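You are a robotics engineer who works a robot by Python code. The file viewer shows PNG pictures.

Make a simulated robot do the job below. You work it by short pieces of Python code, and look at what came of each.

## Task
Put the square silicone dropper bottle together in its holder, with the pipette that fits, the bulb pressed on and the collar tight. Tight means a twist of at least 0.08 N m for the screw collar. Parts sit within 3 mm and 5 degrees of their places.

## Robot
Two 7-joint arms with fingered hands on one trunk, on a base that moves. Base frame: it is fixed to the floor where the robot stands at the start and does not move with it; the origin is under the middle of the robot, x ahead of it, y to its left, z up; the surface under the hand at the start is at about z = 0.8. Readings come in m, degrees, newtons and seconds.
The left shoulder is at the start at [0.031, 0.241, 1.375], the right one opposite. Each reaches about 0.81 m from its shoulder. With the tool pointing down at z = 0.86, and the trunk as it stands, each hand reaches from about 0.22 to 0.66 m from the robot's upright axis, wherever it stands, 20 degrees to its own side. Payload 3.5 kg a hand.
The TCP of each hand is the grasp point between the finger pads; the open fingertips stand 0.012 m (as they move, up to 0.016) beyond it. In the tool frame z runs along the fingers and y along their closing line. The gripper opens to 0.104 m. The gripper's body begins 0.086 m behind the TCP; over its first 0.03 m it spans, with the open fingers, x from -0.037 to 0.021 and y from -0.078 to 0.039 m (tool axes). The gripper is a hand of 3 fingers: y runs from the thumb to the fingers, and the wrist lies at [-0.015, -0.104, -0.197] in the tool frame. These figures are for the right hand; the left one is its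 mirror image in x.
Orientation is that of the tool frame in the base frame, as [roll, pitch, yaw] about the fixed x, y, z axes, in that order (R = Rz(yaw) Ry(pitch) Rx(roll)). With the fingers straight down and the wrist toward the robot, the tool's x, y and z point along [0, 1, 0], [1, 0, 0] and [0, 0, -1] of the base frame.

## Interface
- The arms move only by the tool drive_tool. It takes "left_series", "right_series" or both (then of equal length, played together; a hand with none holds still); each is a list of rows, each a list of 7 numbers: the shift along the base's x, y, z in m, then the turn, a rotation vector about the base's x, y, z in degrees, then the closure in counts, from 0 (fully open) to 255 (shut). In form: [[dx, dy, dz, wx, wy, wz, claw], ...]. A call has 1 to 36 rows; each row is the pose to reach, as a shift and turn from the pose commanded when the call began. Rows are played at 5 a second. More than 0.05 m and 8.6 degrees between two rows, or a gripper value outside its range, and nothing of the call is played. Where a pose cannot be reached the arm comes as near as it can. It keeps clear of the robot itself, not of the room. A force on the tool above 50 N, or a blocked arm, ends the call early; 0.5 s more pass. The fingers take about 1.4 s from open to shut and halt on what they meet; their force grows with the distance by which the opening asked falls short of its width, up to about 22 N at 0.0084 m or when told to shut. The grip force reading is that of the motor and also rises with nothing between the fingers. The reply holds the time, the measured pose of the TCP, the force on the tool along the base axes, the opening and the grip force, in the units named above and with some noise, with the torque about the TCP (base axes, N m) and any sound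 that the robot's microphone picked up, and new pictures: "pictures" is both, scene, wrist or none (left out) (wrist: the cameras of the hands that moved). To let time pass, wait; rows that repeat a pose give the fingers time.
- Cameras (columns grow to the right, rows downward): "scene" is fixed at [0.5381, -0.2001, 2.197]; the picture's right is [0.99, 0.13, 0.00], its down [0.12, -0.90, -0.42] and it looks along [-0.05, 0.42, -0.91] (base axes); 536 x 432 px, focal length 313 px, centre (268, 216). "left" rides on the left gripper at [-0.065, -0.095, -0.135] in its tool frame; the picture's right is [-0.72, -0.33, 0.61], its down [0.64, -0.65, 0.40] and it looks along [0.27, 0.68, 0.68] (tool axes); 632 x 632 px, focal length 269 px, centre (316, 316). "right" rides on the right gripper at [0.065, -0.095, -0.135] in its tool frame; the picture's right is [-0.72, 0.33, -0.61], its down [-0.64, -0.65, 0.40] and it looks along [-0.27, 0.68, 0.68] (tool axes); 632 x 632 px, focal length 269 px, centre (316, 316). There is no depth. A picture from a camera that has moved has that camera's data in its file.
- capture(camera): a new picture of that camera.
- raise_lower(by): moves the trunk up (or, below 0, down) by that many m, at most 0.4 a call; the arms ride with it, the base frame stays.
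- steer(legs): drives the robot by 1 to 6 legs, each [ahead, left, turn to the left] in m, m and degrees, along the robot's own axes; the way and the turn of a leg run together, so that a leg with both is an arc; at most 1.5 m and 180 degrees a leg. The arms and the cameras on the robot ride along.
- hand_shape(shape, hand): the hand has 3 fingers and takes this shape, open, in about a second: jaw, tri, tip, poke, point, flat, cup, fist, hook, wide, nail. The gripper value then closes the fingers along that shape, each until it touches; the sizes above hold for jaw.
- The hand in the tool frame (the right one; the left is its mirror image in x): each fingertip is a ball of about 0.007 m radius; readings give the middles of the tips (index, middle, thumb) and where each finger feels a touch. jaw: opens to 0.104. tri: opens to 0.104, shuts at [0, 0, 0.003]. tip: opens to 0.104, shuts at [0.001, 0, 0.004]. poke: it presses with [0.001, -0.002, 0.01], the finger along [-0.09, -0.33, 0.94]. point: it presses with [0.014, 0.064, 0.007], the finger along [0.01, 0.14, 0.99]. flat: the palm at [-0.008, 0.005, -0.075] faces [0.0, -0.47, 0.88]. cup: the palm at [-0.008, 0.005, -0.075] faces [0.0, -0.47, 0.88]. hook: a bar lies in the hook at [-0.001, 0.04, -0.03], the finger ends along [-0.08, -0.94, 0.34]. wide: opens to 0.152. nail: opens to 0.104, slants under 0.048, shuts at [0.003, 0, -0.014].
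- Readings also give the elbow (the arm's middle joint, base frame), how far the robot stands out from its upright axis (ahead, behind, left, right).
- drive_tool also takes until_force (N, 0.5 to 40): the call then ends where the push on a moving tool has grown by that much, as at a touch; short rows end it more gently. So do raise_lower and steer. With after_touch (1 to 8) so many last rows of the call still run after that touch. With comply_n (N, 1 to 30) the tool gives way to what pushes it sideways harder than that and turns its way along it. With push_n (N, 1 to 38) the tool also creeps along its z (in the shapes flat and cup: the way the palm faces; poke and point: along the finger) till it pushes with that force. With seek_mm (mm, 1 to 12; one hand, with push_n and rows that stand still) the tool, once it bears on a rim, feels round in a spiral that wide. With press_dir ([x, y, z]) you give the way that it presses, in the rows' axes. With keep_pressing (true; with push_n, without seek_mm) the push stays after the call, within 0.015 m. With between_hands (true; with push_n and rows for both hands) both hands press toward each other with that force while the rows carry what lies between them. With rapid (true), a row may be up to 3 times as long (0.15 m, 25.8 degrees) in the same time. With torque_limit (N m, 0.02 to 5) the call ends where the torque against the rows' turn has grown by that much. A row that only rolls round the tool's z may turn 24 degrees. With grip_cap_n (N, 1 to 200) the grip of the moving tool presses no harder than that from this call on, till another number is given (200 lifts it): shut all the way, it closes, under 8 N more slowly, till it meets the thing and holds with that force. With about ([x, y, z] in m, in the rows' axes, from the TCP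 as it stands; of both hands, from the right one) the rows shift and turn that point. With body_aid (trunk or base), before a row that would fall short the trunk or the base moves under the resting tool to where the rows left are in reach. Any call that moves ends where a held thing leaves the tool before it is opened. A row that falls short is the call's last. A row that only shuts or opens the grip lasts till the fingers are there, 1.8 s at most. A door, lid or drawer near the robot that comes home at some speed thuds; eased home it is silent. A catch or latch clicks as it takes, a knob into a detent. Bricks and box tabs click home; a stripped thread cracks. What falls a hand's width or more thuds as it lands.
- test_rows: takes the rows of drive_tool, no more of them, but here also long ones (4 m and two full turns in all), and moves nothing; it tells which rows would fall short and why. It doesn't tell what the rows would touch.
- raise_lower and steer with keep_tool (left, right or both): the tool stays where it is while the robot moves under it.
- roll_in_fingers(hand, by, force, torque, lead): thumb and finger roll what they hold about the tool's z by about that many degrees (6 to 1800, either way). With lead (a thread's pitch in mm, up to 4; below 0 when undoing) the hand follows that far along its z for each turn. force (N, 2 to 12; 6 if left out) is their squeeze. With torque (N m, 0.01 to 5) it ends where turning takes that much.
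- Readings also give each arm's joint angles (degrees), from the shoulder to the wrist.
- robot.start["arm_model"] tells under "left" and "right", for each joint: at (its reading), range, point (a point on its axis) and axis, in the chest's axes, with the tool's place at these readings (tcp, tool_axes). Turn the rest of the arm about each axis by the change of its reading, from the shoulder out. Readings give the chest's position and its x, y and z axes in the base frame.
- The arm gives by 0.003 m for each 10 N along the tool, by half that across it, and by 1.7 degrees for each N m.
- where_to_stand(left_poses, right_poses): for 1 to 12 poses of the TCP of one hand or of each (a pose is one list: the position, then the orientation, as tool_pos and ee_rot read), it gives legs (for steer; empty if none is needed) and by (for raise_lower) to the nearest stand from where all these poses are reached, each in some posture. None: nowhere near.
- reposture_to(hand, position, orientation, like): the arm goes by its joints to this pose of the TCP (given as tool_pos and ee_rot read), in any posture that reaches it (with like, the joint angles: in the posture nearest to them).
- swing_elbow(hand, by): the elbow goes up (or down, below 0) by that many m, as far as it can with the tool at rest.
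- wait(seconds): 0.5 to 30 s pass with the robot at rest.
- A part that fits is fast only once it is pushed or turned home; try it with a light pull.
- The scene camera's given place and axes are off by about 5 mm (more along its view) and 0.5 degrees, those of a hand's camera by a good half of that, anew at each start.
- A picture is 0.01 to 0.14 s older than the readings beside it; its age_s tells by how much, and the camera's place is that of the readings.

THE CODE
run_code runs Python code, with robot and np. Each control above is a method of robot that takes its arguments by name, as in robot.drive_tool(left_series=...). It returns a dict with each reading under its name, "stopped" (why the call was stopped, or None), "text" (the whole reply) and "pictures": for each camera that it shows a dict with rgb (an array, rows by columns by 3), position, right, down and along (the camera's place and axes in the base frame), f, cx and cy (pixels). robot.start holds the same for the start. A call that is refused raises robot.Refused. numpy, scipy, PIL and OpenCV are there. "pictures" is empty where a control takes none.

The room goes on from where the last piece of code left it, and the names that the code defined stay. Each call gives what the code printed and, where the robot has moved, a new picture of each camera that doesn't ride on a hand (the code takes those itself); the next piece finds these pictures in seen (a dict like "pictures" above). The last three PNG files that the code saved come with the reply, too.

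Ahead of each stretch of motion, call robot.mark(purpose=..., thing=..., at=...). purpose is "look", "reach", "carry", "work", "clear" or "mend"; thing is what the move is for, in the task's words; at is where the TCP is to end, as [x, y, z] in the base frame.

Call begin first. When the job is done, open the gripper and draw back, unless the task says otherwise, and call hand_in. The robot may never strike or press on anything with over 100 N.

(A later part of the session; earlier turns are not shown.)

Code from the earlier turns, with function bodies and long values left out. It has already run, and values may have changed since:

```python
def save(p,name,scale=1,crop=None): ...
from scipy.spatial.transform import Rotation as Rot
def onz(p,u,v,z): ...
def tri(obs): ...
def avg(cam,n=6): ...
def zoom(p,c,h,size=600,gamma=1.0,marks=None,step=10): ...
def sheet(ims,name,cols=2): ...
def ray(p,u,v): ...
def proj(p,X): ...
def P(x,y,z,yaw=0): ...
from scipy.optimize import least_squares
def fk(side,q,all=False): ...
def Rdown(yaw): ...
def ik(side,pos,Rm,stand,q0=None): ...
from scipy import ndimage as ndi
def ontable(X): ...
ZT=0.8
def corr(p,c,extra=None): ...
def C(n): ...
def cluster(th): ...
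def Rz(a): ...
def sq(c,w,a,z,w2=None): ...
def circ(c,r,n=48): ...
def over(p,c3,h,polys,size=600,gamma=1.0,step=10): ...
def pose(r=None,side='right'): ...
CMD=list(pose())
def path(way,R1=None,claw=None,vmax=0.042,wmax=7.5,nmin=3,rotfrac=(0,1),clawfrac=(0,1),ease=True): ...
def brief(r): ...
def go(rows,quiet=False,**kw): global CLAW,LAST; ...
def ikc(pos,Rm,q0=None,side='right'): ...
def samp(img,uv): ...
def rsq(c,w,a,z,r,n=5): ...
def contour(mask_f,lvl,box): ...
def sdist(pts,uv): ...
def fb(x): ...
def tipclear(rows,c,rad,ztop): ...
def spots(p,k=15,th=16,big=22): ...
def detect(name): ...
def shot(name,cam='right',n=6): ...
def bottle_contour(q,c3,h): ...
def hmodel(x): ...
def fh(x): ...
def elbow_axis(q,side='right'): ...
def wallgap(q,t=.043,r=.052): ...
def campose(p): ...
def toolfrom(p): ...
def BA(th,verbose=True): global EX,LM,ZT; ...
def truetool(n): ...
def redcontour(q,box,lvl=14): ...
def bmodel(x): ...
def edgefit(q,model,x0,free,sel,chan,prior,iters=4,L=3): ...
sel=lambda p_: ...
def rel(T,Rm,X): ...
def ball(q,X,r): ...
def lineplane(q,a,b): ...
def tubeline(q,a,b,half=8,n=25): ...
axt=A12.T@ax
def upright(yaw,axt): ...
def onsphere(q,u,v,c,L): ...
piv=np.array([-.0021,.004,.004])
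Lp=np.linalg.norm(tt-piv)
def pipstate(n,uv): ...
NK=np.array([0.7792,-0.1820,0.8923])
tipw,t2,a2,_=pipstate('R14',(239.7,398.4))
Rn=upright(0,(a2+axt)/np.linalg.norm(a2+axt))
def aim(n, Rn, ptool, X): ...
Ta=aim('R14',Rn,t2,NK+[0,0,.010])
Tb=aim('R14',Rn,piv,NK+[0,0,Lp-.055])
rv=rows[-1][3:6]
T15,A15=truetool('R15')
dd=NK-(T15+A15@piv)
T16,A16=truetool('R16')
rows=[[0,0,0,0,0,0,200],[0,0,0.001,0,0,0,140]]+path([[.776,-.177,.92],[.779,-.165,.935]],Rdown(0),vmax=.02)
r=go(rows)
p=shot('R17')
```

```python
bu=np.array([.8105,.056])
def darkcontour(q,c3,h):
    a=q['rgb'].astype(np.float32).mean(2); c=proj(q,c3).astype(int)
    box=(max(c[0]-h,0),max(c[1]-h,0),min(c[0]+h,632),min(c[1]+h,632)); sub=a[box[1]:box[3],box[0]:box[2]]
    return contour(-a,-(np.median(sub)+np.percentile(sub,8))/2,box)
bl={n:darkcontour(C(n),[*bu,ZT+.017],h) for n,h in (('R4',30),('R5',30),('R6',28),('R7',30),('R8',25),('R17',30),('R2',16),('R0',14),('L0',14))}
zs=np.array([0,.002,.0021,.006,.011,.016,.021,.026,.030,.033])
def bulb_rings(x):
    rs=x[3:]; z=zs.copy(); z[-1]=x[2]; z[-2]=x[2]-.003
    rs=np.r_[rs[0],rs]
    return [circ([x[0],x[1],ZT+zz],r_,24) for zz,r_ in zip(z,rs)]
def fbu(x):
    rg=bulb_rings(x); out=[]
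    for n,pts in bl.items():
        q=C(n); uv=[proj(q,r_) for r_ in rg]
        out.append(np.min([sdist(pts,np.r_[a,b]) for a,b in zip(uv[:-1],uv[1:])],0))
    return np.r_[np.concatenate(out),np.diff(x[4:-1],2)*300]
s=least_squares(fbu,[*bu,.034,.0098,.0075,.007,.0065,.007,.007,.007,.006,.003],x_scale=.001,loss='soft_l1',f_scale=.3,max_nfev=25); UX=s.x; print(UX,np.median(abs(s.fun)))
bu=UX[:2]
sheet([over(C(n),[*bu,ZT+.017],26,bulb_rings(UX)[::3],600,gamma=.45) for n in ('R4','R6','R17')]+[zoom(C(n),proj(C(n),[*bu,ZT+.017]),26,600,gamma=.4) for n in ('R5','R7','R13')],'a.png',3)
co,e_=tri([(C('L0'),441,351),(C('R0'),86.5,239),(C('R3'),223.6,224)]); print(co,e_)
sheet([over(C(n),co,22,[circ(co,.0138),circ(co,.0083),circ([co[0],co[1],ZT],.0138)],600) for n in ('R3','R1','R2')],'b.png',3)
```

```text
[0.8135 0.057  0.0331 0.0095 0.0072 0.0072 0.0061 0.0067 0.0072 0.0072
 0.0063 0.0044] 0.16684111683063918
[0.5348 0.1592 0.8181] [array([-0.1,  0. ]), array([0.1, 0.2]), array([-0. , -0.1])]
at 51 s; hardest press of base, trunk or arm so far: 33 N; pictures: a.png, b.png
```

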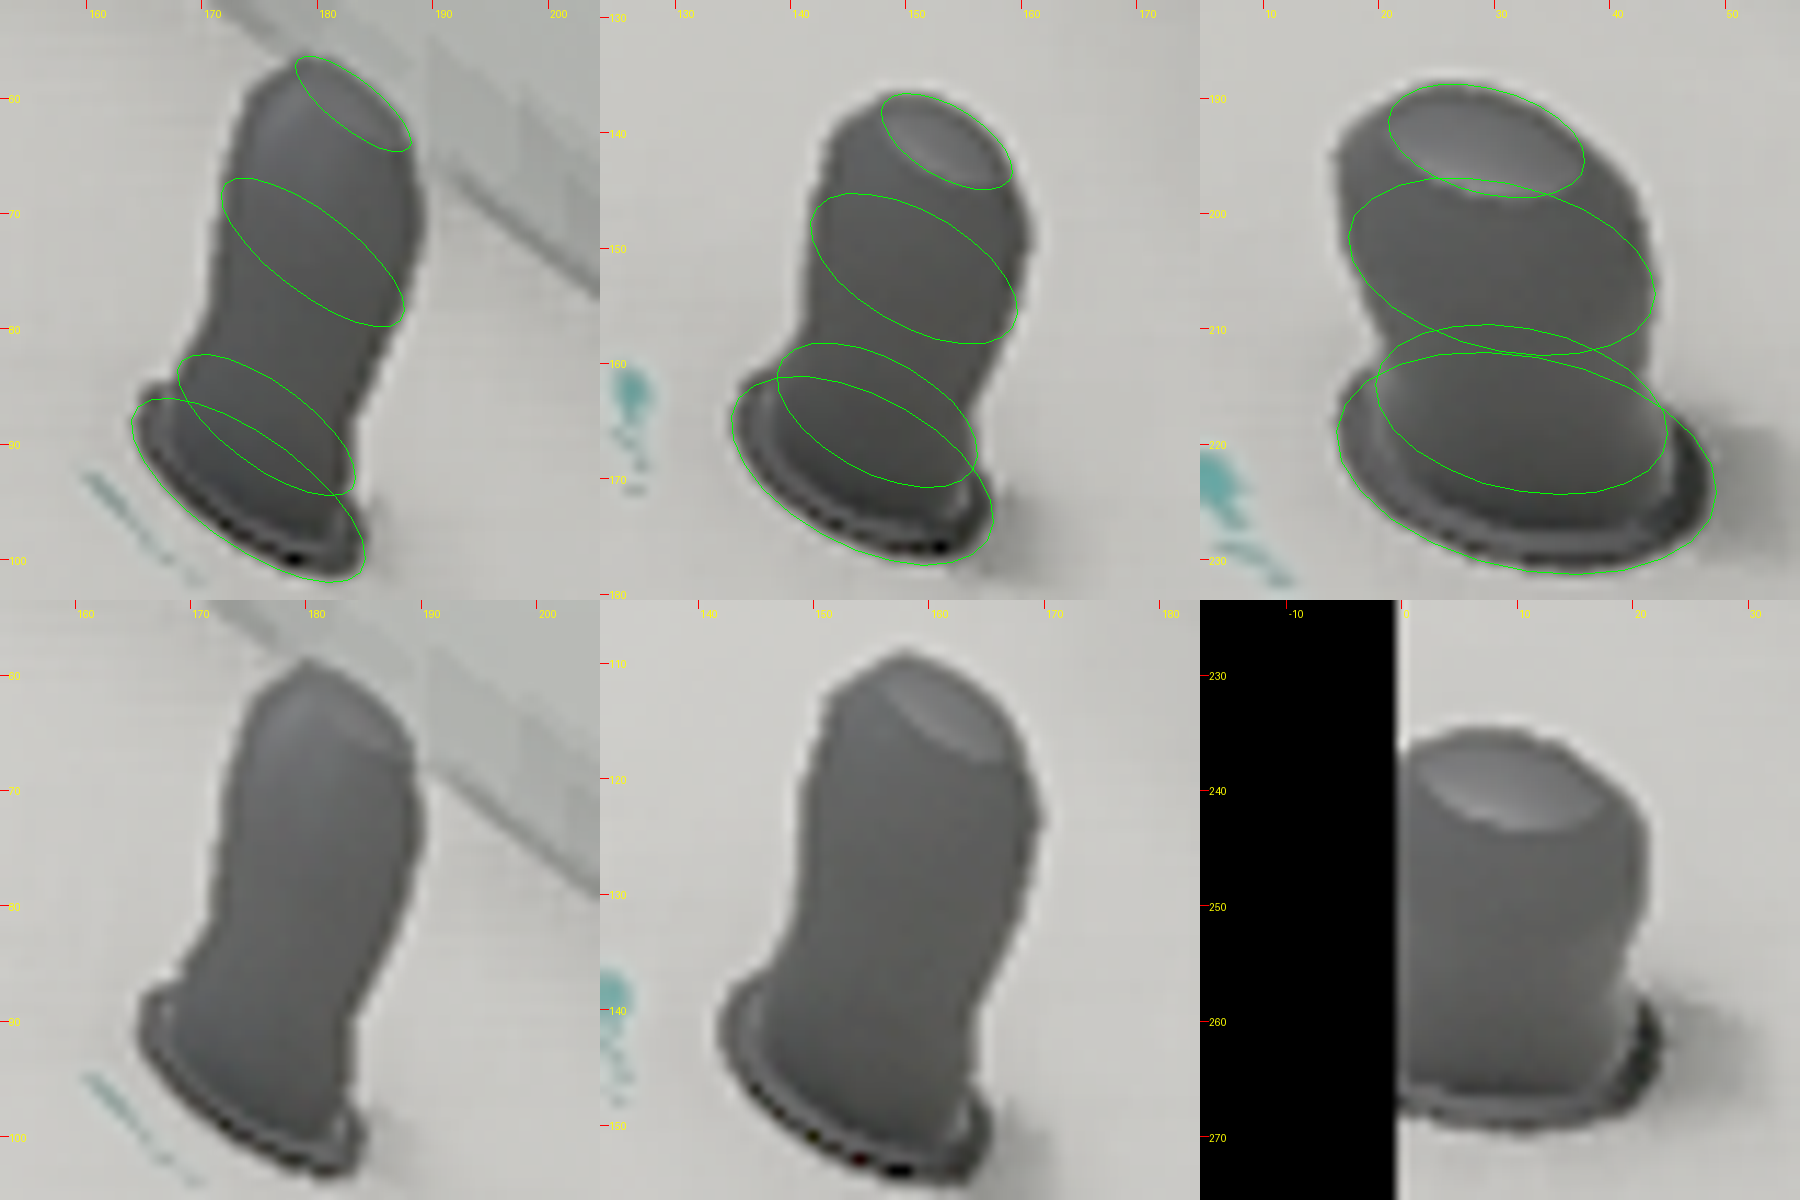

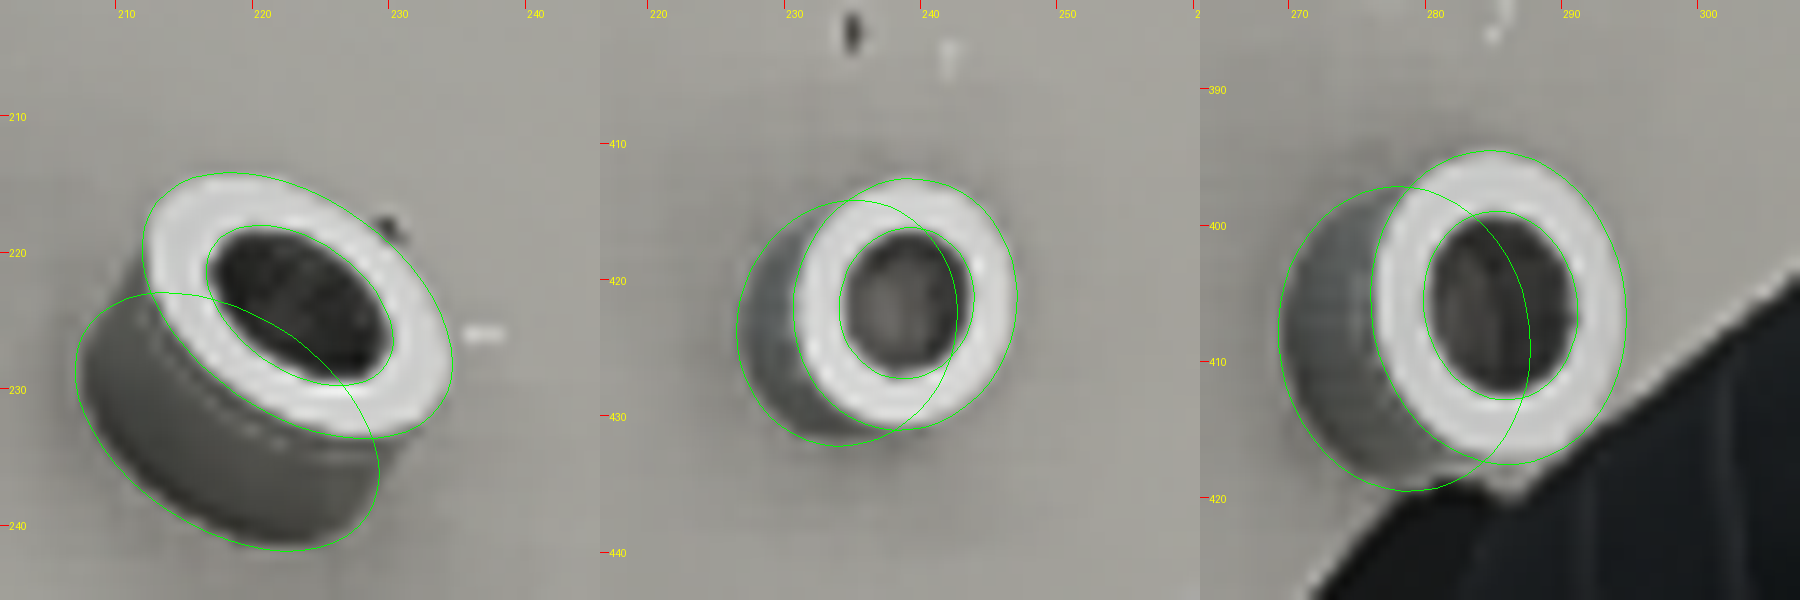

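```python
def Rtilt(yaw,t): return Rot.from_euler('xyz',[180-t,0,90+yaw],degrees=True).as_matrix()
Rb=Rtilt(10,2.5); gp=np.array([-.0022,.0012,.0040])
Tb=np.array([bu[0],bu[1],ZT+.0215])-Rb@gp; print(Tb)
robot.mark(purpose='reach',thing='the bulb',at=list(Tb))
rows=path([[.792,-.07,.92],[.807,.03,.875],Tb+[0,-.002,.018],Tb],Rb,claw=170,rotfrac=(0,.7),clawfrac=(0.1,.6),vmax=.04)
t=robot.test_rows(right_series=rows)['text']; print(len(rows),t); print(np.array(rows)[-5:,:3]+CMD[0])
if 'every row' in t:
    r=go(rows); p=shot('R18'); BA(0.003,False); BA(0.002)
    T18,A18=truetool('R18'); print(T18,rel(T18,A18,[bu[0],bu[1],ZT+.0215]))
    sheet([over(C('R18'),[*bu,ZT+.02],50,bulb_rings(UX)[::3],1000,gamma=.55)],'a.png',1)
```

```text
[0.8118 0.0589 0.8269]
10 every row is in reach
right fingertips at the last pose, as now bent (base frame): [[0.841, 0.069, 0.826], [0.844, 0.053, 0.826], [0.78, 0.053, 0.823]]
[[ 0.8018 -0.0028  0.8951]
 [ 0.8062  0.0249  0.8786]
 [ 0.8103  0.0477  0.8602]
 [ 0.8118  0.0576  0.8414]
 [ 0.8118  0.0589  0.8269]]
clock: 53.7
right_tool_pos: [0.8101, 0.0581, 0.8269]
right_ee_rot: [177.8, 0.3, 99.5]
right_force: [-0.4, 0.4, 0.1]
right_ft_torque: [0.0, -0.01, -0.02]
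right_gripper_width: 0.035
right_finger_force: 0.0
right_shape: jaw
right_fingertips: [[0.0065, 0.0252, 0.0038], [-0.0116, 0.0254, 0.0037], [0.0002, -0.0246, 0.0025]]
right_joint angles: [23.3, 29.0, 11.9, 77.8, 13.3, -63.5, 15.6]
right_elbow: [0.4415, -0.0744, 0.9902]
right joints allow a turn about the tool's z of: [90.0, -70.0]
hardest press of base, trunk or arm so far: 33 N
stops so far: 1
stopped None | meas-cmd mm [-1.7 -0.8 -0. ]
scene [ 0.18  0.2  -7.24] [ 0.17  0.01 -0.07] sd [5.   3.95 1.65] [0.15 0.19 0.11]
left [-1.83 -3.19  2.67] [-0.03 -0.   -0.02] sd [0.86 0.63 0.89] [0.05 0.05 0.05]
right [0.4  1.3  0.67] [ 0.25 -0.08 -0.12] sd [0.76 0.59 0.83] [0.04 0.04 0.04]
ZT 0.8015309155769589 0.001234089428943419 71
R14 12 0.02 [ 0.03  0.3  -0.27] [-0.025 -0.007  0.001]
R15 12 0.02 [-0.01  0.78  0.5 ] [-0.02   0.009 -0.023]
R16 14 0.02 [ 0.53  0.51 -0.89] [-0.025 -0.003 -0.05 ]
R17 15 0.03 [-0.05  0.09 -0.79] [-0.036 -0.003 -0.026]
R18 12 0.04 [ 0.01 -0.05  0.07] [-0.02   0.022  0.01 ]
[0.8116 0.0582 0.8277] [-0.0015  0.0015  0.0048]
at 54 s; hardest press of base, trunk or arm so far: 33 N; pictures: scene, a.png
```

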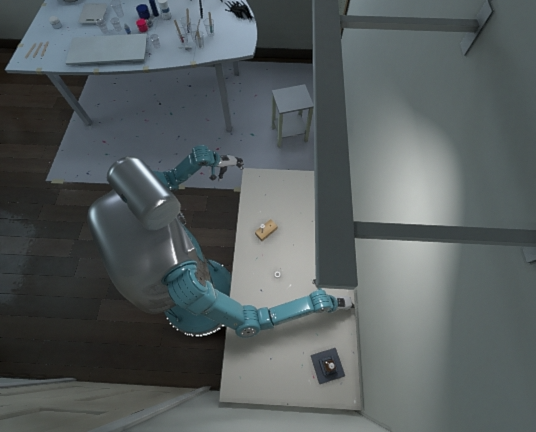

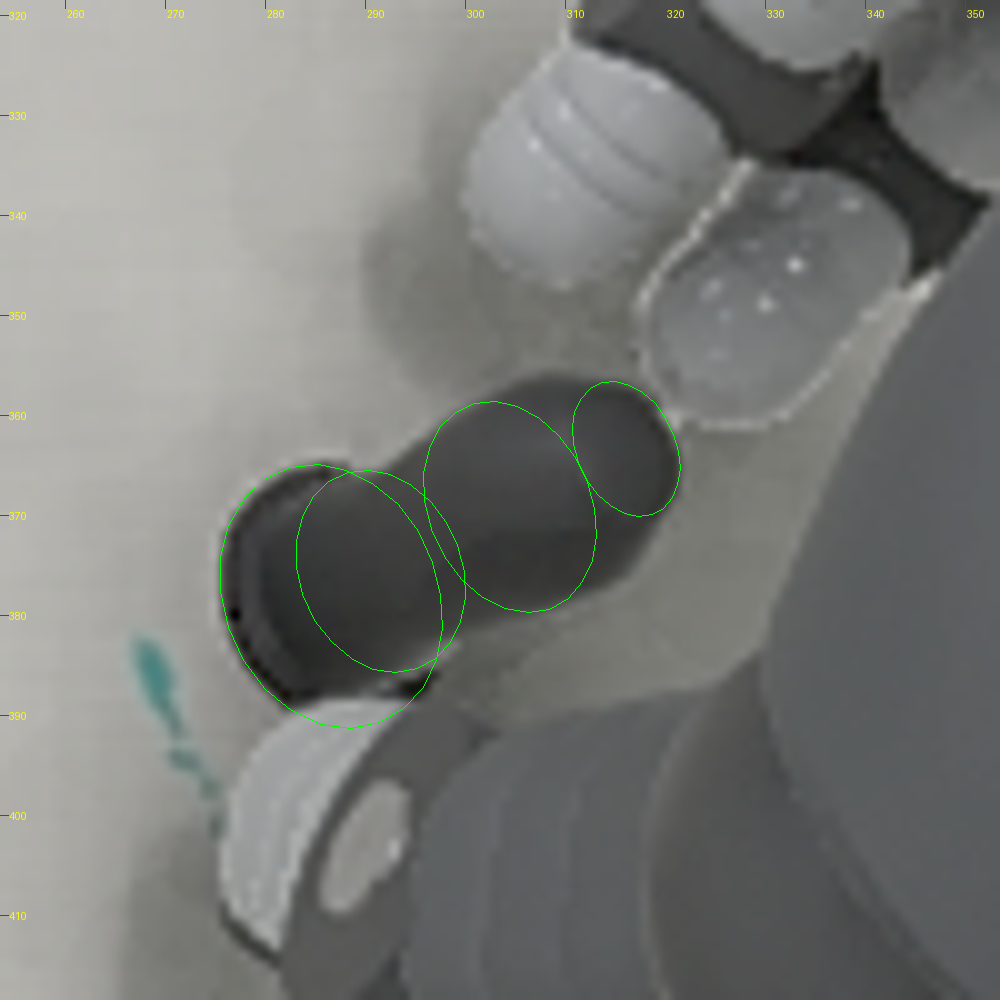

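```python
d=list(A18@np.array([.0005,0,.0005]))
r=go([d+[0,0,0,195],d+[0,0,0,210],d+[0,0,0,255]],grip_cap_n=10)
p=shot('R19'); BA(0.002,False)
sheet([over(C('R19'),[*bu,ZT+.02],50,bulb_rings(UX)[::3],1000,gamma=.55)],'a.png',1)
```

```text
clock: 56.0
right_tool_pos: [0.8114, 0.0596, 0.8262]
right_ee_rot: [177.6, 0.2, 99.7]
right_force: [0.0, -0.4, 0.1]
right_mean force: [0.18, 0.02, 0.39]
right_ft_torque: [-0.02, -0.02, -0.01]
right_gripper_width: 0.0083
right_finger_force: 7.3
right_shape: jaw
right_fingertips: [[0.0056, 0.0092, 0.0042], [-0.0102, 0.0111, 0.0034], [0.0003, -0.0122, 0.003]]
right_touch: [[0.0028, 0.0059, 0.0037], [-0.0091, 0.0073, 0.004], [-0.0017, -0.0066, 0.0033]]
right_joint angles: [23.4, 28.9, 11.8, 77.7, 13.1, -63.4, 15.7]
right_elbow: [0.447, -0.0738, 0.9898]
right joints allow a turn about the tool's z of: [90.0, -70.0]
hardest press of base, trunk or arm so far: 33 N
stops so far: 1
stopped None | meas-cmd mm [-0.3  0.2 -0.2]
at 56 s; hardest press of base, trunk or arm so far: 33 N; pictures: scene, a.png
```

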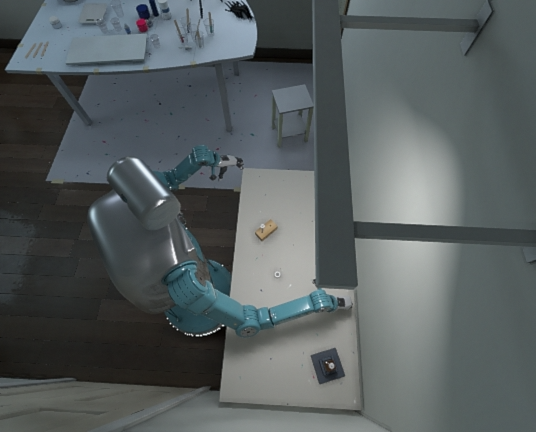

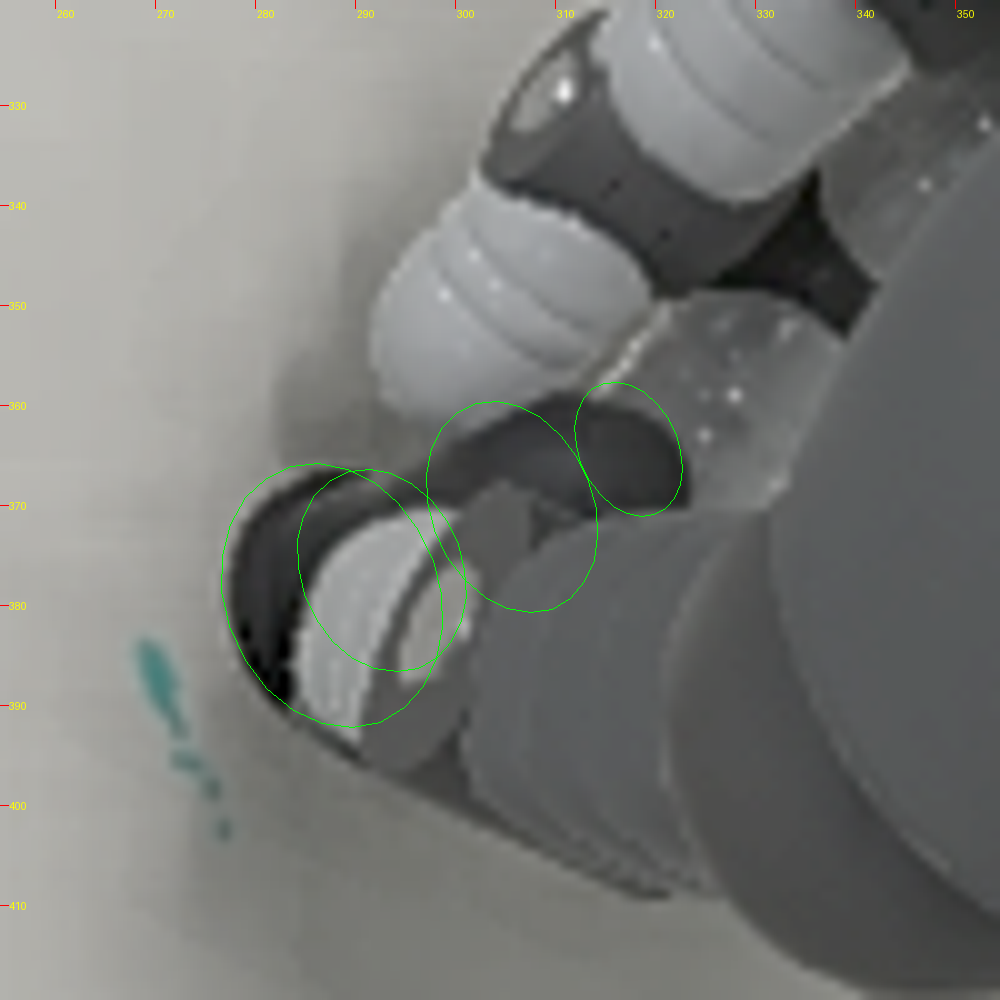

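```python
print('neck now',onz(C('R14'),245.1,414.2,ZT+.007+.0845),'stub',onz(C('R17'),300,390.8,ZT+.007+.0845+.0138))
NK=onz(C('R14'),245.1,414.2,ZT+.007+.0845); ST=NK+[0,0,.0138]
T19,A19=truetool('R19'); bf=rel(T19,A19,[bu[0],bu[1],ZT]); print(bf)
Th=aim('R19',CMD[1],bf,ST+[0,0,.012]); print(Th)
robot.mark(purpose='carry',thing='the bulb, onto the pipette',at=[Th[0],Th[1],0.92])
rows=path([CMD[0]+[0,-.003,.025],[.802,0,.91],[.785,-.11,.952],Th+[0,.012,.004],Th],vmax=.036)
t=robot.test_rows(right_series=rows)['text']; print(len(rows),t)
if 'every row' in t:
    r=go(rows); print('wall gap',wallgap(r['right_joint angles'])); p=shot('R20'); BA(0.002,False); T20,A20=truetool('R20')
    rg=[(g-T19)@A19@A20.T+T20 for g in bulb_rings(UX)[::3]]
    sheet([over(C('R20'),ST+[0,0,.015],50,rg+[circ(NK+[0,0,.002],.0095),circ(ST,.003)],900,gamma=.55),over(C('R20'),ST+[0,0,.015],50,[],900,gamma=.55)],'a.png',2)
```

```text
neck now [ 0.779  -0.1816  0.8931] stub [ 0.7796 -0.1819  0.9069]
[-0.0024  0.0004  0.0261]
[ 0.7772 -0.1792  0.9437]
12 every row is in reach
right fingertips at the last pose, as now bent (base frame): [[0.785, -0.172, 0.941], [0.79, -0.189, 0.941], [0.766, -0.182, 0.941]]
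clock: 58.9
right_tool_pos: [0.7768, -0.1814, 0.9449]
right_ee_rot: [177.6, 0.2, 99.7]
right_force: [-0.1, 0.2, -0.5]
right_ft_torque: [-0.03, -0.04, 0.04]
right_gripper_width: 0.0063
right_finger_force: 7.2
right_shape: jaw
right_fingertips: [[0.0058, 0.0077, 0.0042], [-0.0102, 0.0111, 0.0034], [-0.0001, -0.011, 0.0031]]
right_touch: [[0.0014, 0.0055, 0.004], [-0.0088, 0.0071, 0.0038], [-0.0027, -0.0061, 0.0035]]
right_joint angles: [0.2, 44.0, 50.7, 89.5, 41.1, -78.6, -7.9]
right_elbow: [0.4094, -0.2029, 1.0316]
right joints allow a turn about the tool's z of: [140.0, -70.0]
hardest press of base, trunk or arm so far: 33 N
stops so far: 1
stopped None | meas-cmd mm [-0.4 -2.2  1.2]
wall gap 0.111
at 59 s; hardest press of base, trunk or arm so far: 33 N; pictures: scene, a.png
```

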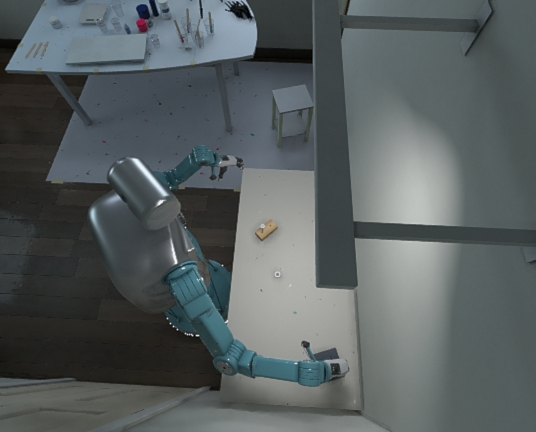

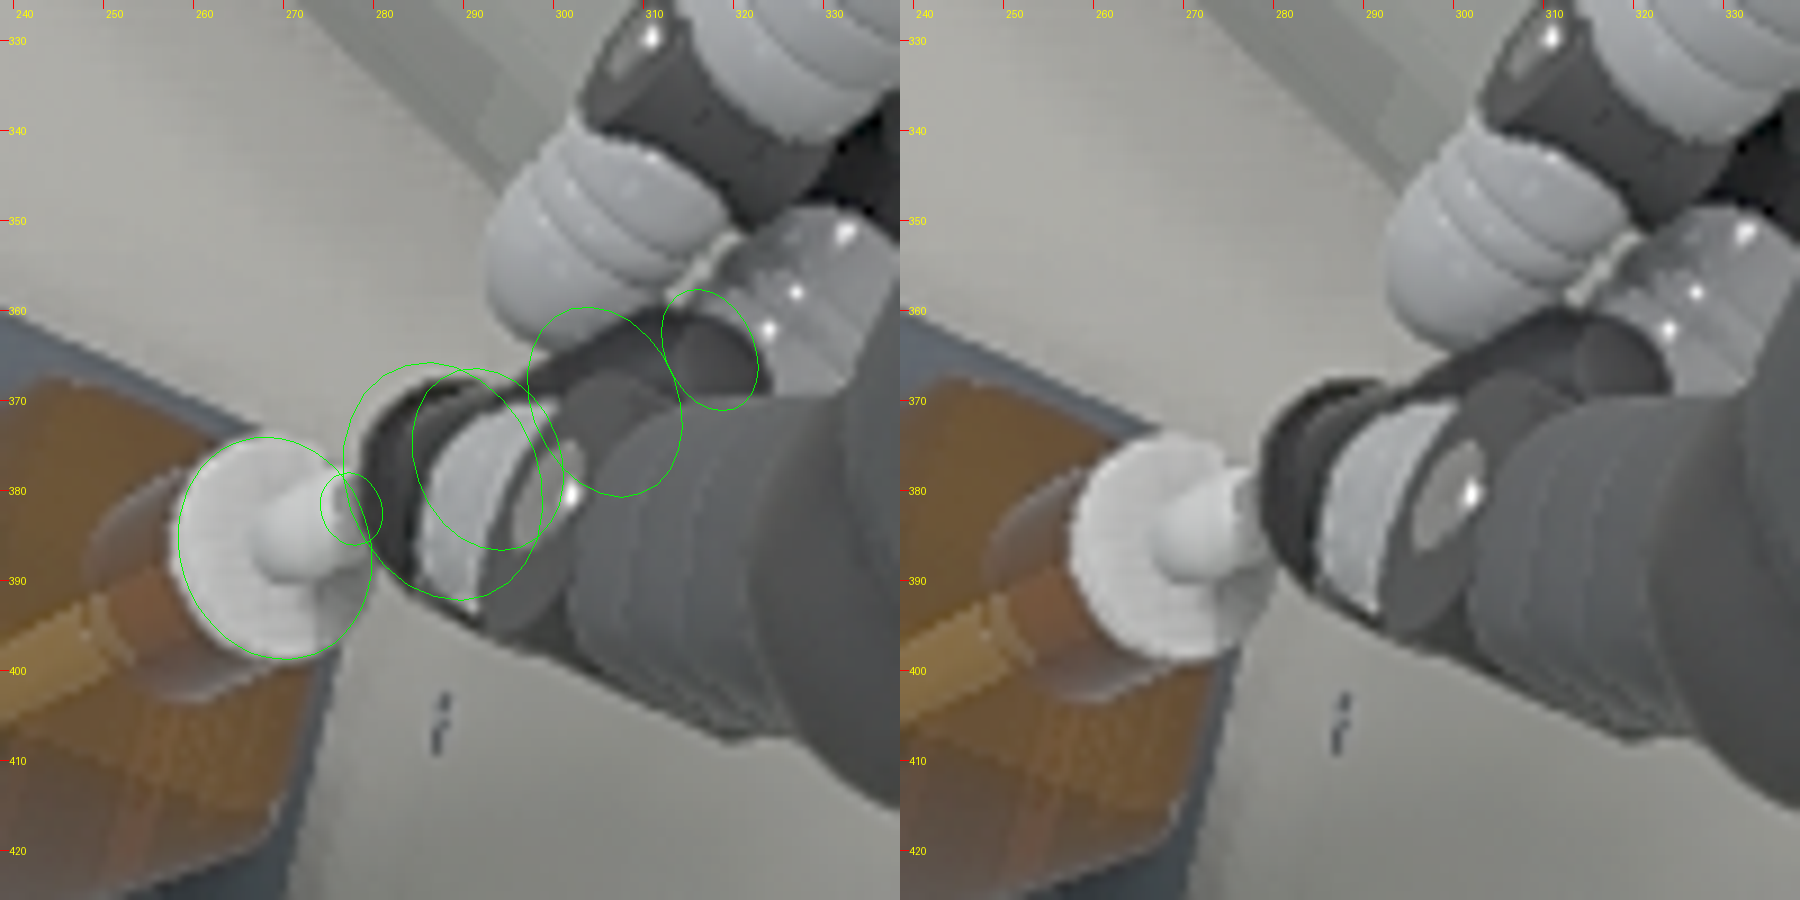

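```python
q=C('R20'); g=q['rgb'].astype(float).mean(2)
fl=lambda x:np.r_[circ([x[0],x[1],NK[2]+.002],x[2]),circ([x[0],x[1],NK[2]+.0003],x[2])]
xf,e_,pts=edgefit(q,fl,[NK[0],NK[1],.0095],[0,1,2],lambda p_:p_[0]<268 or p_[1]>396,q['rgb'][...,2].astype(float),[.002,.002,.0002],L=2); print('pipette flange',xf,e_,len(pts))
b0=T20+A20@bf; Rrel=A20@A19.T
def held(x):
    Rm=Rot.from_euler('xy',x[3:5],degrees=True).as_matrix()@Rrel
    return [(g_-[bu[0],bu[1],ZT+.021])@Rm.T+[x[0],x[1],x[2]+.021] for g_ in bulb_rings(np.r_[bu,UX[2:]])]
def edgepts(q,chan,segs,L=2.5):
    img=ndi.gaussian_filter(chan,.5); pts=[]
    for c,p_ in segs:
        p_=np.array(p_,float); nr=p_-c; nr/=np.linalg.norm(nr); ss=np.linspace(-L,L,41); gg=np.gradient(samp(img,p_+ss[:,None]*nr)); k=gg.argmax()
        w=np.clip(gg-.6*gg[k],0,None)*(abs(ss-ss[k])<1.2); pts.append(p_+w@ss/w.sum()*nr)
    return np.array(pts)
c1=np.array([289.5,380.]); c2=np.array([312,370.])
P1=edgepts(q,g,[(c1,p_) for p_ in [(290,367.5),(287.5,367.6),(285,368.7),(282.5,370.5),(280.5,373),(279.2,376),(278.6,379),(278.8,382),(279.6,385),(281,388),(283,390.5)]])
P2=edgepts(q,g,[(c2,p_) for p_ in [(305,362.3),(308,360.5),(311,359.6),(314,359.8),(317,360.2),(320,361.5),(322.5,364),(324,367)]])
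def fhb(x,P1=P1,P2=P2,q=q,b0=b0):
    rg=[proj(q,r_) for r_ in held(x)]
    return np.r_[sdist(P1,np.r_[rg[0],rg[1]])/.25,sdist(P2,np.vstack(rg[6:]))/.4,(x[2]-b0[2])/.0005,x[3:5]/3]
s=least_squares(fhb,[*b0,0,0],x_scale=[.001,.001,.001,1,1]); xb=s.x; foot=held(xb)[0].mean(0); print(xb,s.fun.round(1),'foot',foot,'in tool',rel(T20,A20,foot))
print('delta mm',(xf[:2]-foot[:2])*1000,'gap',foot[2]-ST[2],'T20',T20,'CMD',CMD[0])
sheet([over(q,ST+[0,0,.015],40,held(xb)[::3]+[circ([xf[0],xf[1],NK[2]+.002],xf[2]),circ([xf[0],xf[1],ST[2]],.003)],1000,gamma=.55)],'a.png',1)
```

```text
pipette flange [ 0.7794 -0.1817  0.0095] 0.11236625402909795 43
[ 0.7786 -0.1852  0.9189  1.0277  0.3314] [-0.2 -0.  -0.4 -1.5 -0.1  0.2  3.5  0.2 -0.9 -0.9 -1.4 -0.7 -0.1  1.
 -0.1 -1.1 -0.7  1.4 -0.2 -0.3  0.3  0.1] foot [ 0.7785 -0.1847  0.9189] in tool [-0.0041 -0.0004  0.0262]
delta mm [0.8871 3.0691] gap 0.011982322478114815 T20 [ 0.7772 -0.1807  0.9451] CMD [ 0.7772 -0.1792  0.9437]
at 59 s; hardest press of base, trunk or arm so far: 33 N; pictures: a.png
```

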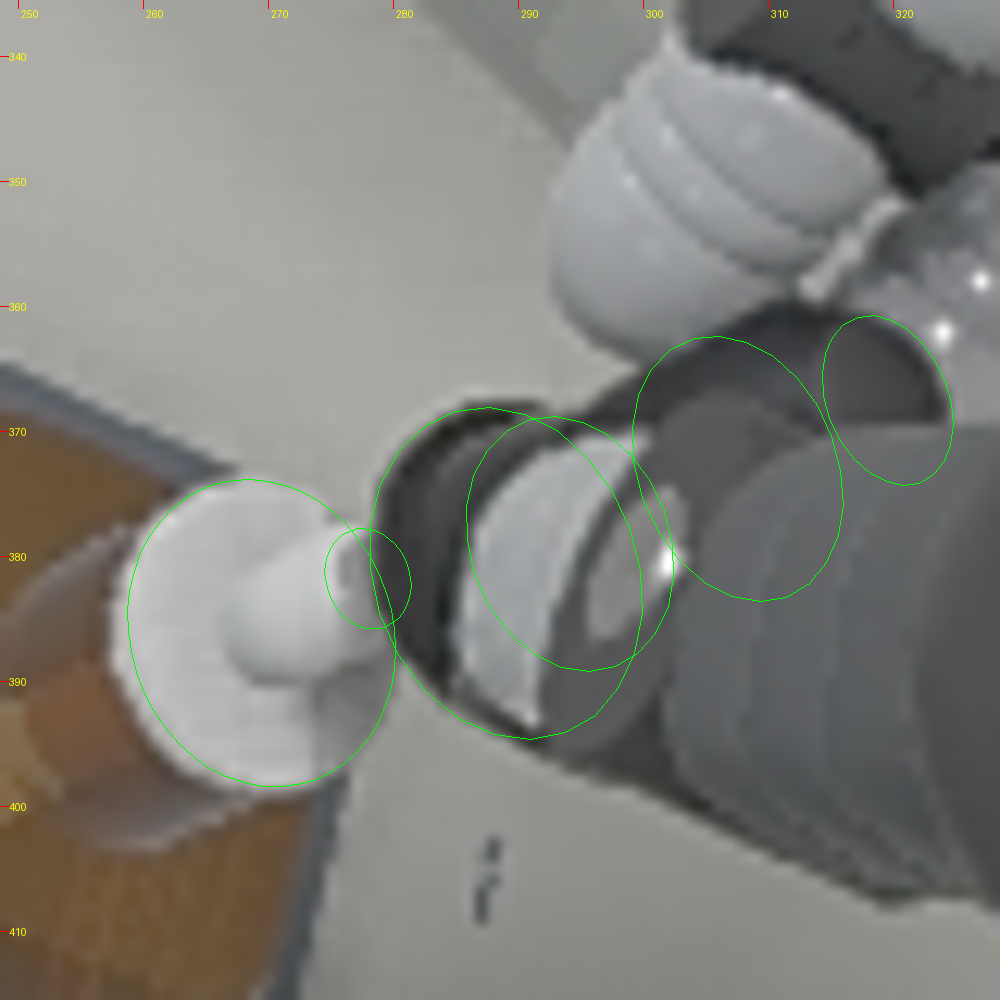

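```python
rows=[[.0005,.0014,-.003,0,0,0,255],[.0008,.0022,-.0065,0,0,0,255],[.0008,.0022,-.008,0,0,0,255]]
r=go(rows); p=shot('R21'); BA(0.002,False); T21,A21=truetool('R21'); q=C('R21'); g=q['rgb'].astype(float).mean(2)
P1=edgepts(q,g,[(c1,p_) for p_ in [(290,367.5),(287.5,367.6),(285,368.7),(282.5,370.5),(280.5,373),(279.2,376),(278.6,379),(278.8,382),(279.6,385),(281,388)]])
P2=edgepts(q,g,[(c2,p_) for p_ in [(305,362.3),(308,360.5),(311,359.6),(314,359.8),(317,360.2),(320,361.5),(322.5,364),(324,367)]])
b0=T21+A21@bf; Rrel=A21@A19.T
s=least_squares(lambda x:fhb(x,P1,P2,q,b0),[*b0,0,0],x_scale=[.001,.001,.001,1,1],loss='soft_l1'); xb=s.x; foot=held(xb)[0].mean(0); print(xb,s.fun.round(1),'foot',foot,'in tool',rel(T21,A21,foot))
xf2,e_,pts=edgefit(q,fl,xf,[0,1,2],lambda p_:p_[0]<274,q['rgb'][...,2].astype(float),[.002,.002,.0001],L=2); print('pipette flange',xf2,e_,len(pts))
print('delta mm',(xf2[:2]-foot[:2])*1000,(xf[:2]-foot[:2])*1000,'gap',foot[2]-ST[2],'T',T21,'CMD',CMD[0])
sheet([over(q,ST+[0,0,.008],40,held(xb)[::3]+[circ([xf2[0],xf2[1],NK[2]+.002],xf2[2]),circ([xf2[0],xf2[1],ST[2]],.003)],1000,gamma=.55)],'a.png',1)
```

```text
clock: 59.8
right_tool_pos: [0.779, -0.1781, 0.9359]
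right_ee_rot: [177.6, 0.2, 99.7]
right_force: [0.3, -0.4, -0.3]
right_ft_torque: [0.02, 0.01, -0.01]
right_gripper_width: 0.0063
right_finger_force: 7.0
right_shape: jaw
right_fingertips: [[0.0058, 0.0077, 0.0042], [-0.0102, 0.0111, 0.0034], [-0.0001, -0.011, 0.0031]]
right_touch: [[0.0003, 0.0059, 0.0043], [-0.0094, 0.0066, 0.0031], [-0.0029, -0.006, 0.0031]]
right_joint angles: [0.5, 43.5, 49.7, 89.0, 40.5, -77.5, -7.8]
right_elbow: [0.408, -0.2003, 1.0261]
right joints allow a turn about the tool's z of: [140.0, -70.0]
hardest press of base, trunk or arm so far: 33 N
stops so far: 1
stopped None | meas-cmd mm [ 1.  -1.1  0.2]
[ 0.7802 -0.1823  0.9114  0.7981  0.0258] [-0.2  0.2  0.  -0.8  0.   0.8  0.6 -0.  -0.7 -0.2 -0.6  0.1  1.2  0.1
 -1.  -0.6  1.6 -0.2 -0.1  0.3  0. ] foot [ 0.7802 -0.182   0.9114] in tool [-0.0042 -0.0005  0.0261]
pipette flange [ 0.7796 -0.1816  0.0094] 0.1356135303869337 37
delta mm [-0.5528  0.3651] [-0.7216  0.2881] gap 0.004495892507778043 T [ 0.7788 -0.1779  0.9375] CMD [ 0.778  -0.177   0.9357]
at 60 s; hardest press of base, trunk or arm so far: 33 N; pictures: scene, a.png
```

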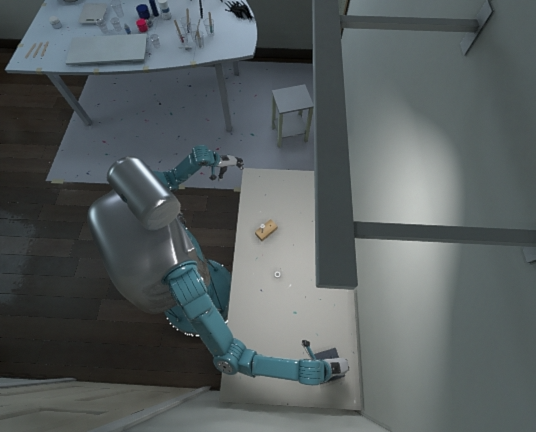

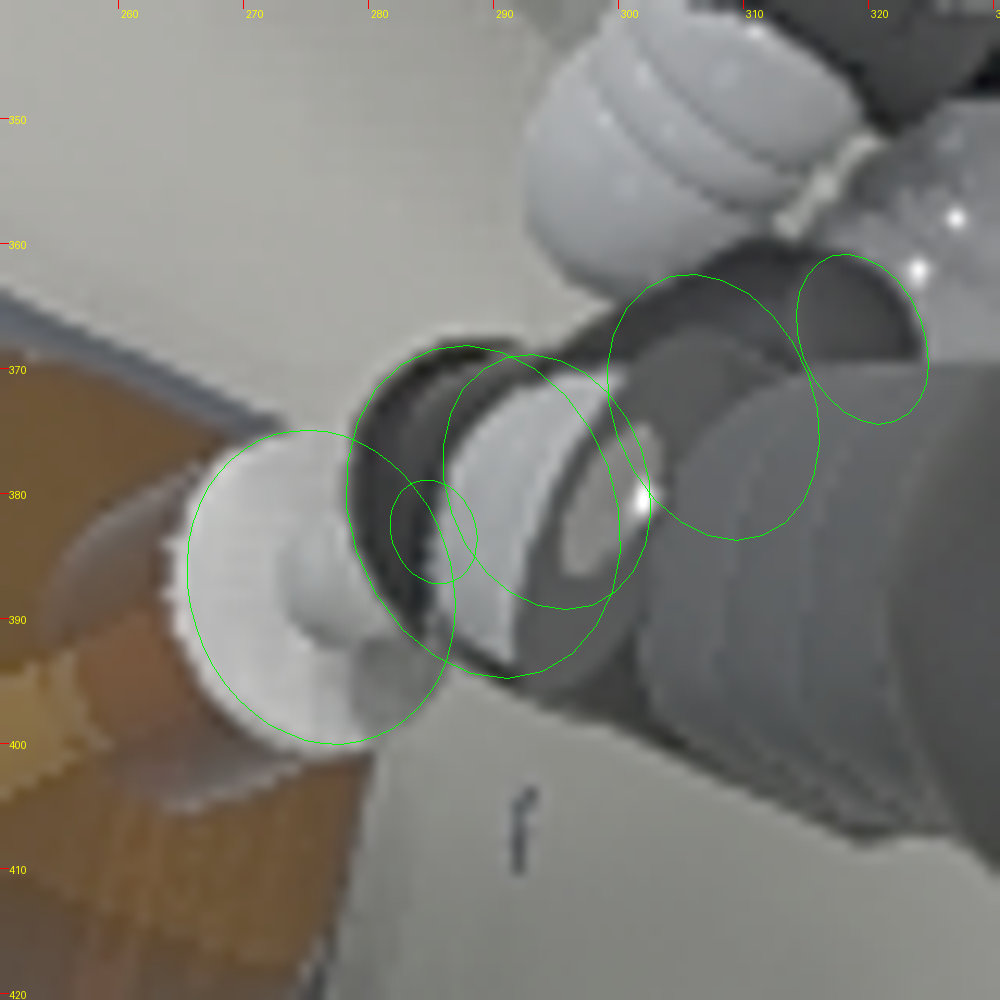

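```python
rows=[[-.0005,.0002,-z,0,0,0,255] for z in (.002,.004,.006,.008,.010,.012,.014,.016,.0175,.019)]
r=go(rows,until_force=5)
def bulbcheck(name):
    global Rrel,xb
    p=shot(name); BA(0.002,False); T,A=truetool(name); q=C(name)
    print('T',T,'expected foot over flange mm',((T+A@bft)-[xf[0],xf[1],NK[2]+.002])*1000)
    seat=[g_-[bu[0],bu[1],ZT]+[xf[0],xf[1],NK[2]+.002] for g_ in bulb_rings(np.r_[bu,UX[2:]])]
    sheet([over(q,ST,40,[seat[0],seat[-1]],900,gamma=.55),over(q,ST,40,[],900,gamma=.55)],'a.png',2)
bft=rel(T21,A21,foot)
bulbcheck('R22')
```

```text
clock: 62.6
right_tool_pos: [0.776, -0.1771, 0.9221]
right_ee_rot: [177.6, 0.2, 99.6]
right_force: [0.0, 0.1, 2.6]
right_ft_torque: [-0.01, -0.01, 0.02]
right_gripper_width: 0.0078
right_finger_force: 9.6
right_shape: jaw
right_fingertips: [[0.0058, 0.0077, 0.0042], [-0.0107, 0.0121, 0.0029], [-0.0001, -0.011, 0.0031]]
right_touch: [[0.0012, 0.0065, 0.0035], [-0.0082, 0.0065, 0.0036], [-0.0018, -0.0062, 0.0023]]
right_joint angles: [0.1, 42.0, 49.2, 88.1, 40.0, -75.2, -8.7]
right_elbow: [0.4047, -0.197, 1.0192]
right joints allow a turn about the tool's z of: [140.0, -70.0]
heard: snap
hardest press of base, trunk or arm so far: 33 N
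stops so far: 1
stopped in row 10 (right hand): the force on the tool changed by as much as was asked; the commanded pose now lies on the row's line, as far along as the tool got
stopped stopped in row 10 (right hand): the force on the tool changed by as much as was asked; the commanded pose now lies on the row's line, as far along as the tool got | meas-cmd mm [0. 0. 0.]
T [ 0.7777 -0.1775  0.9219] expected foot over flange mm [-0.3915  0.0646  0.6848]
at 63 s; hardest press of base, trunk or arm so far: 33 N; pictures: scene, a.png
```

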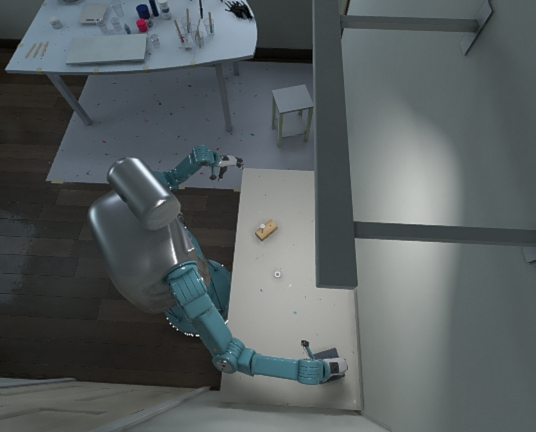

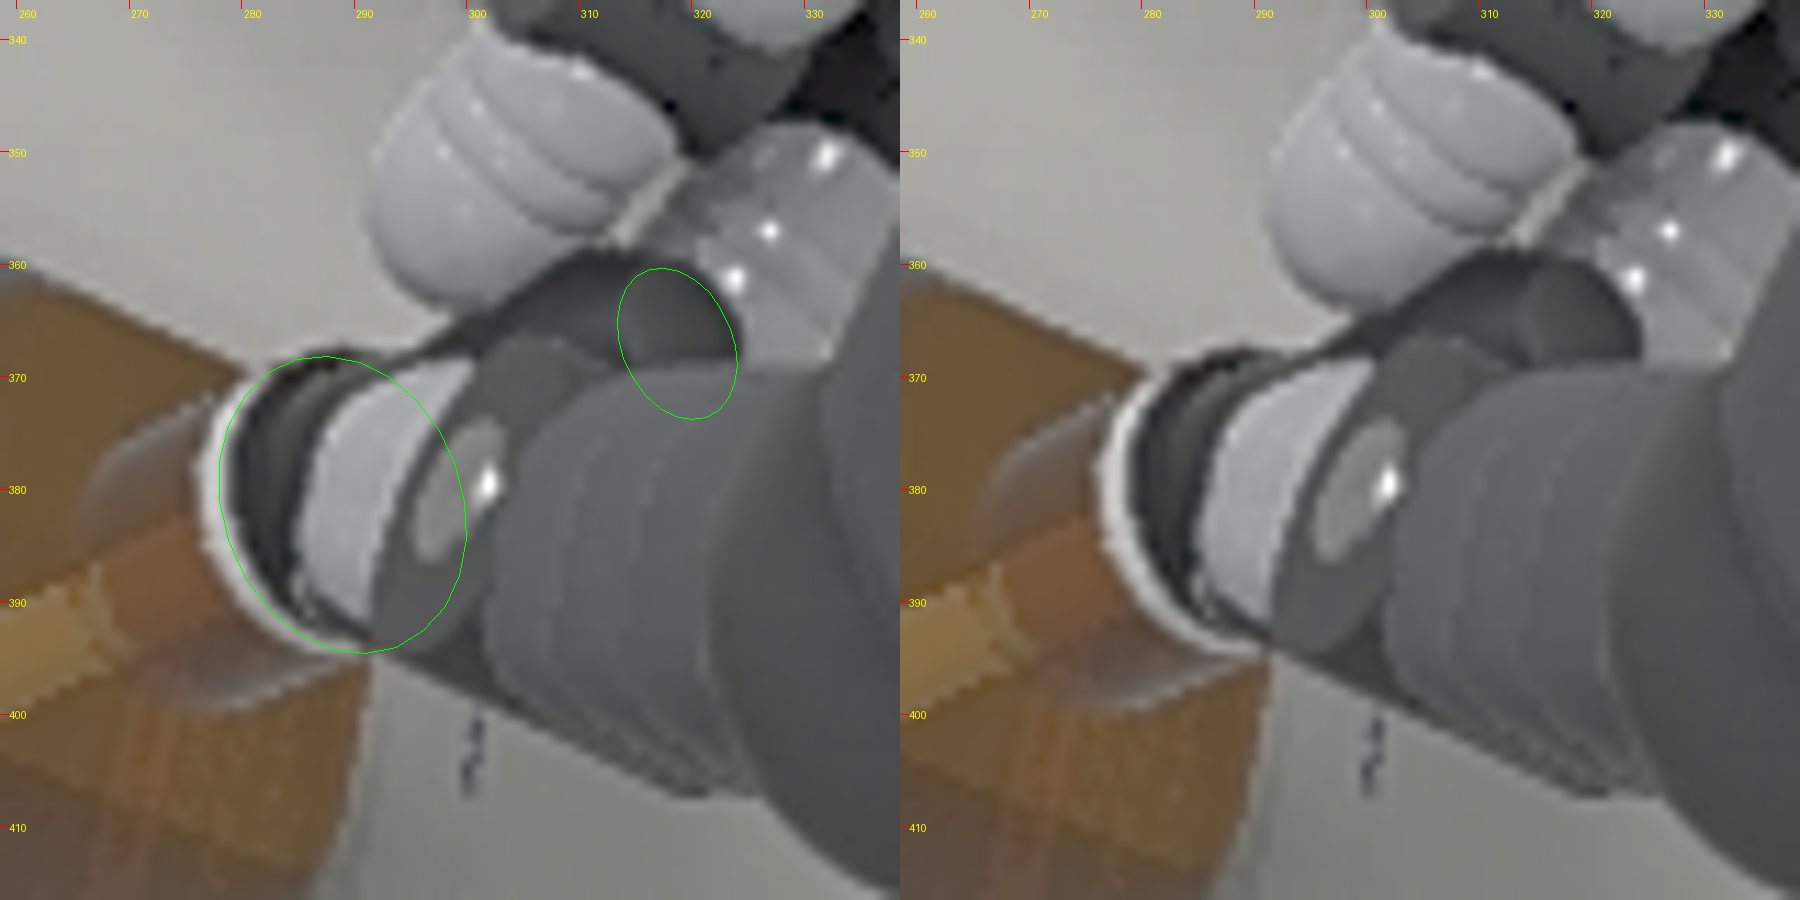

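```python
robot.mark(purpose='work',thing='press the bulb home on the pipette',at=[0.777,-0.177,0.920])
rows=[[0,0,-z,0,0,0,255] for z in (.001,.002,.003,.004,.005)]
r=go(rows,until_force=7,grip_cap_n=14)
bulbcheck('R23')
```

```text
clock: 63.8
right_tool_pos: [0.777, -0.1775, 0.9196]
right_ee_rot: [177.3, 0.4, 99.6]
right_force: [-1.6, -0.4, 7.7]
right_ft_torque: [-0.04, 0.0, 0.01]
right_gripper_width: 0.0074
right_finger_force: 14.1
right_shape: jaw
right_fingertips: [[0.0058, 0.0077, 0.0042], [-0.0107, 0.0118, 0.0042], [0.0009, -0.01, 0.0018]]
right_touch: [[0.0026, 0.005, 0.0037], [-0.0096, 0.0086, 0.0037], [-0.0014, -0.0056, 0.003]]
right_joint angles: [0.1, 41.9, 49.1, 87.9, 39.9, -74.8, -8.8]
right_elbow: [0.4047, -0.197, 1.0192]
right joints allow a turn about the tool's z of: [140.0, -70.0]
hardest press of base, trunk or arm so far: 33 N
stops so far: 1
stopped None | meas-cmd mm [ 1.  -0.4  2.5]
T [ 0.7782 -0.1772  0.9211] expected foot over flange mm [ 0.2247  0.2856 -0.0893]
at 64 s; hardest press of base, trunk or arm so far: 33 N; pictures: scene, a.png
```

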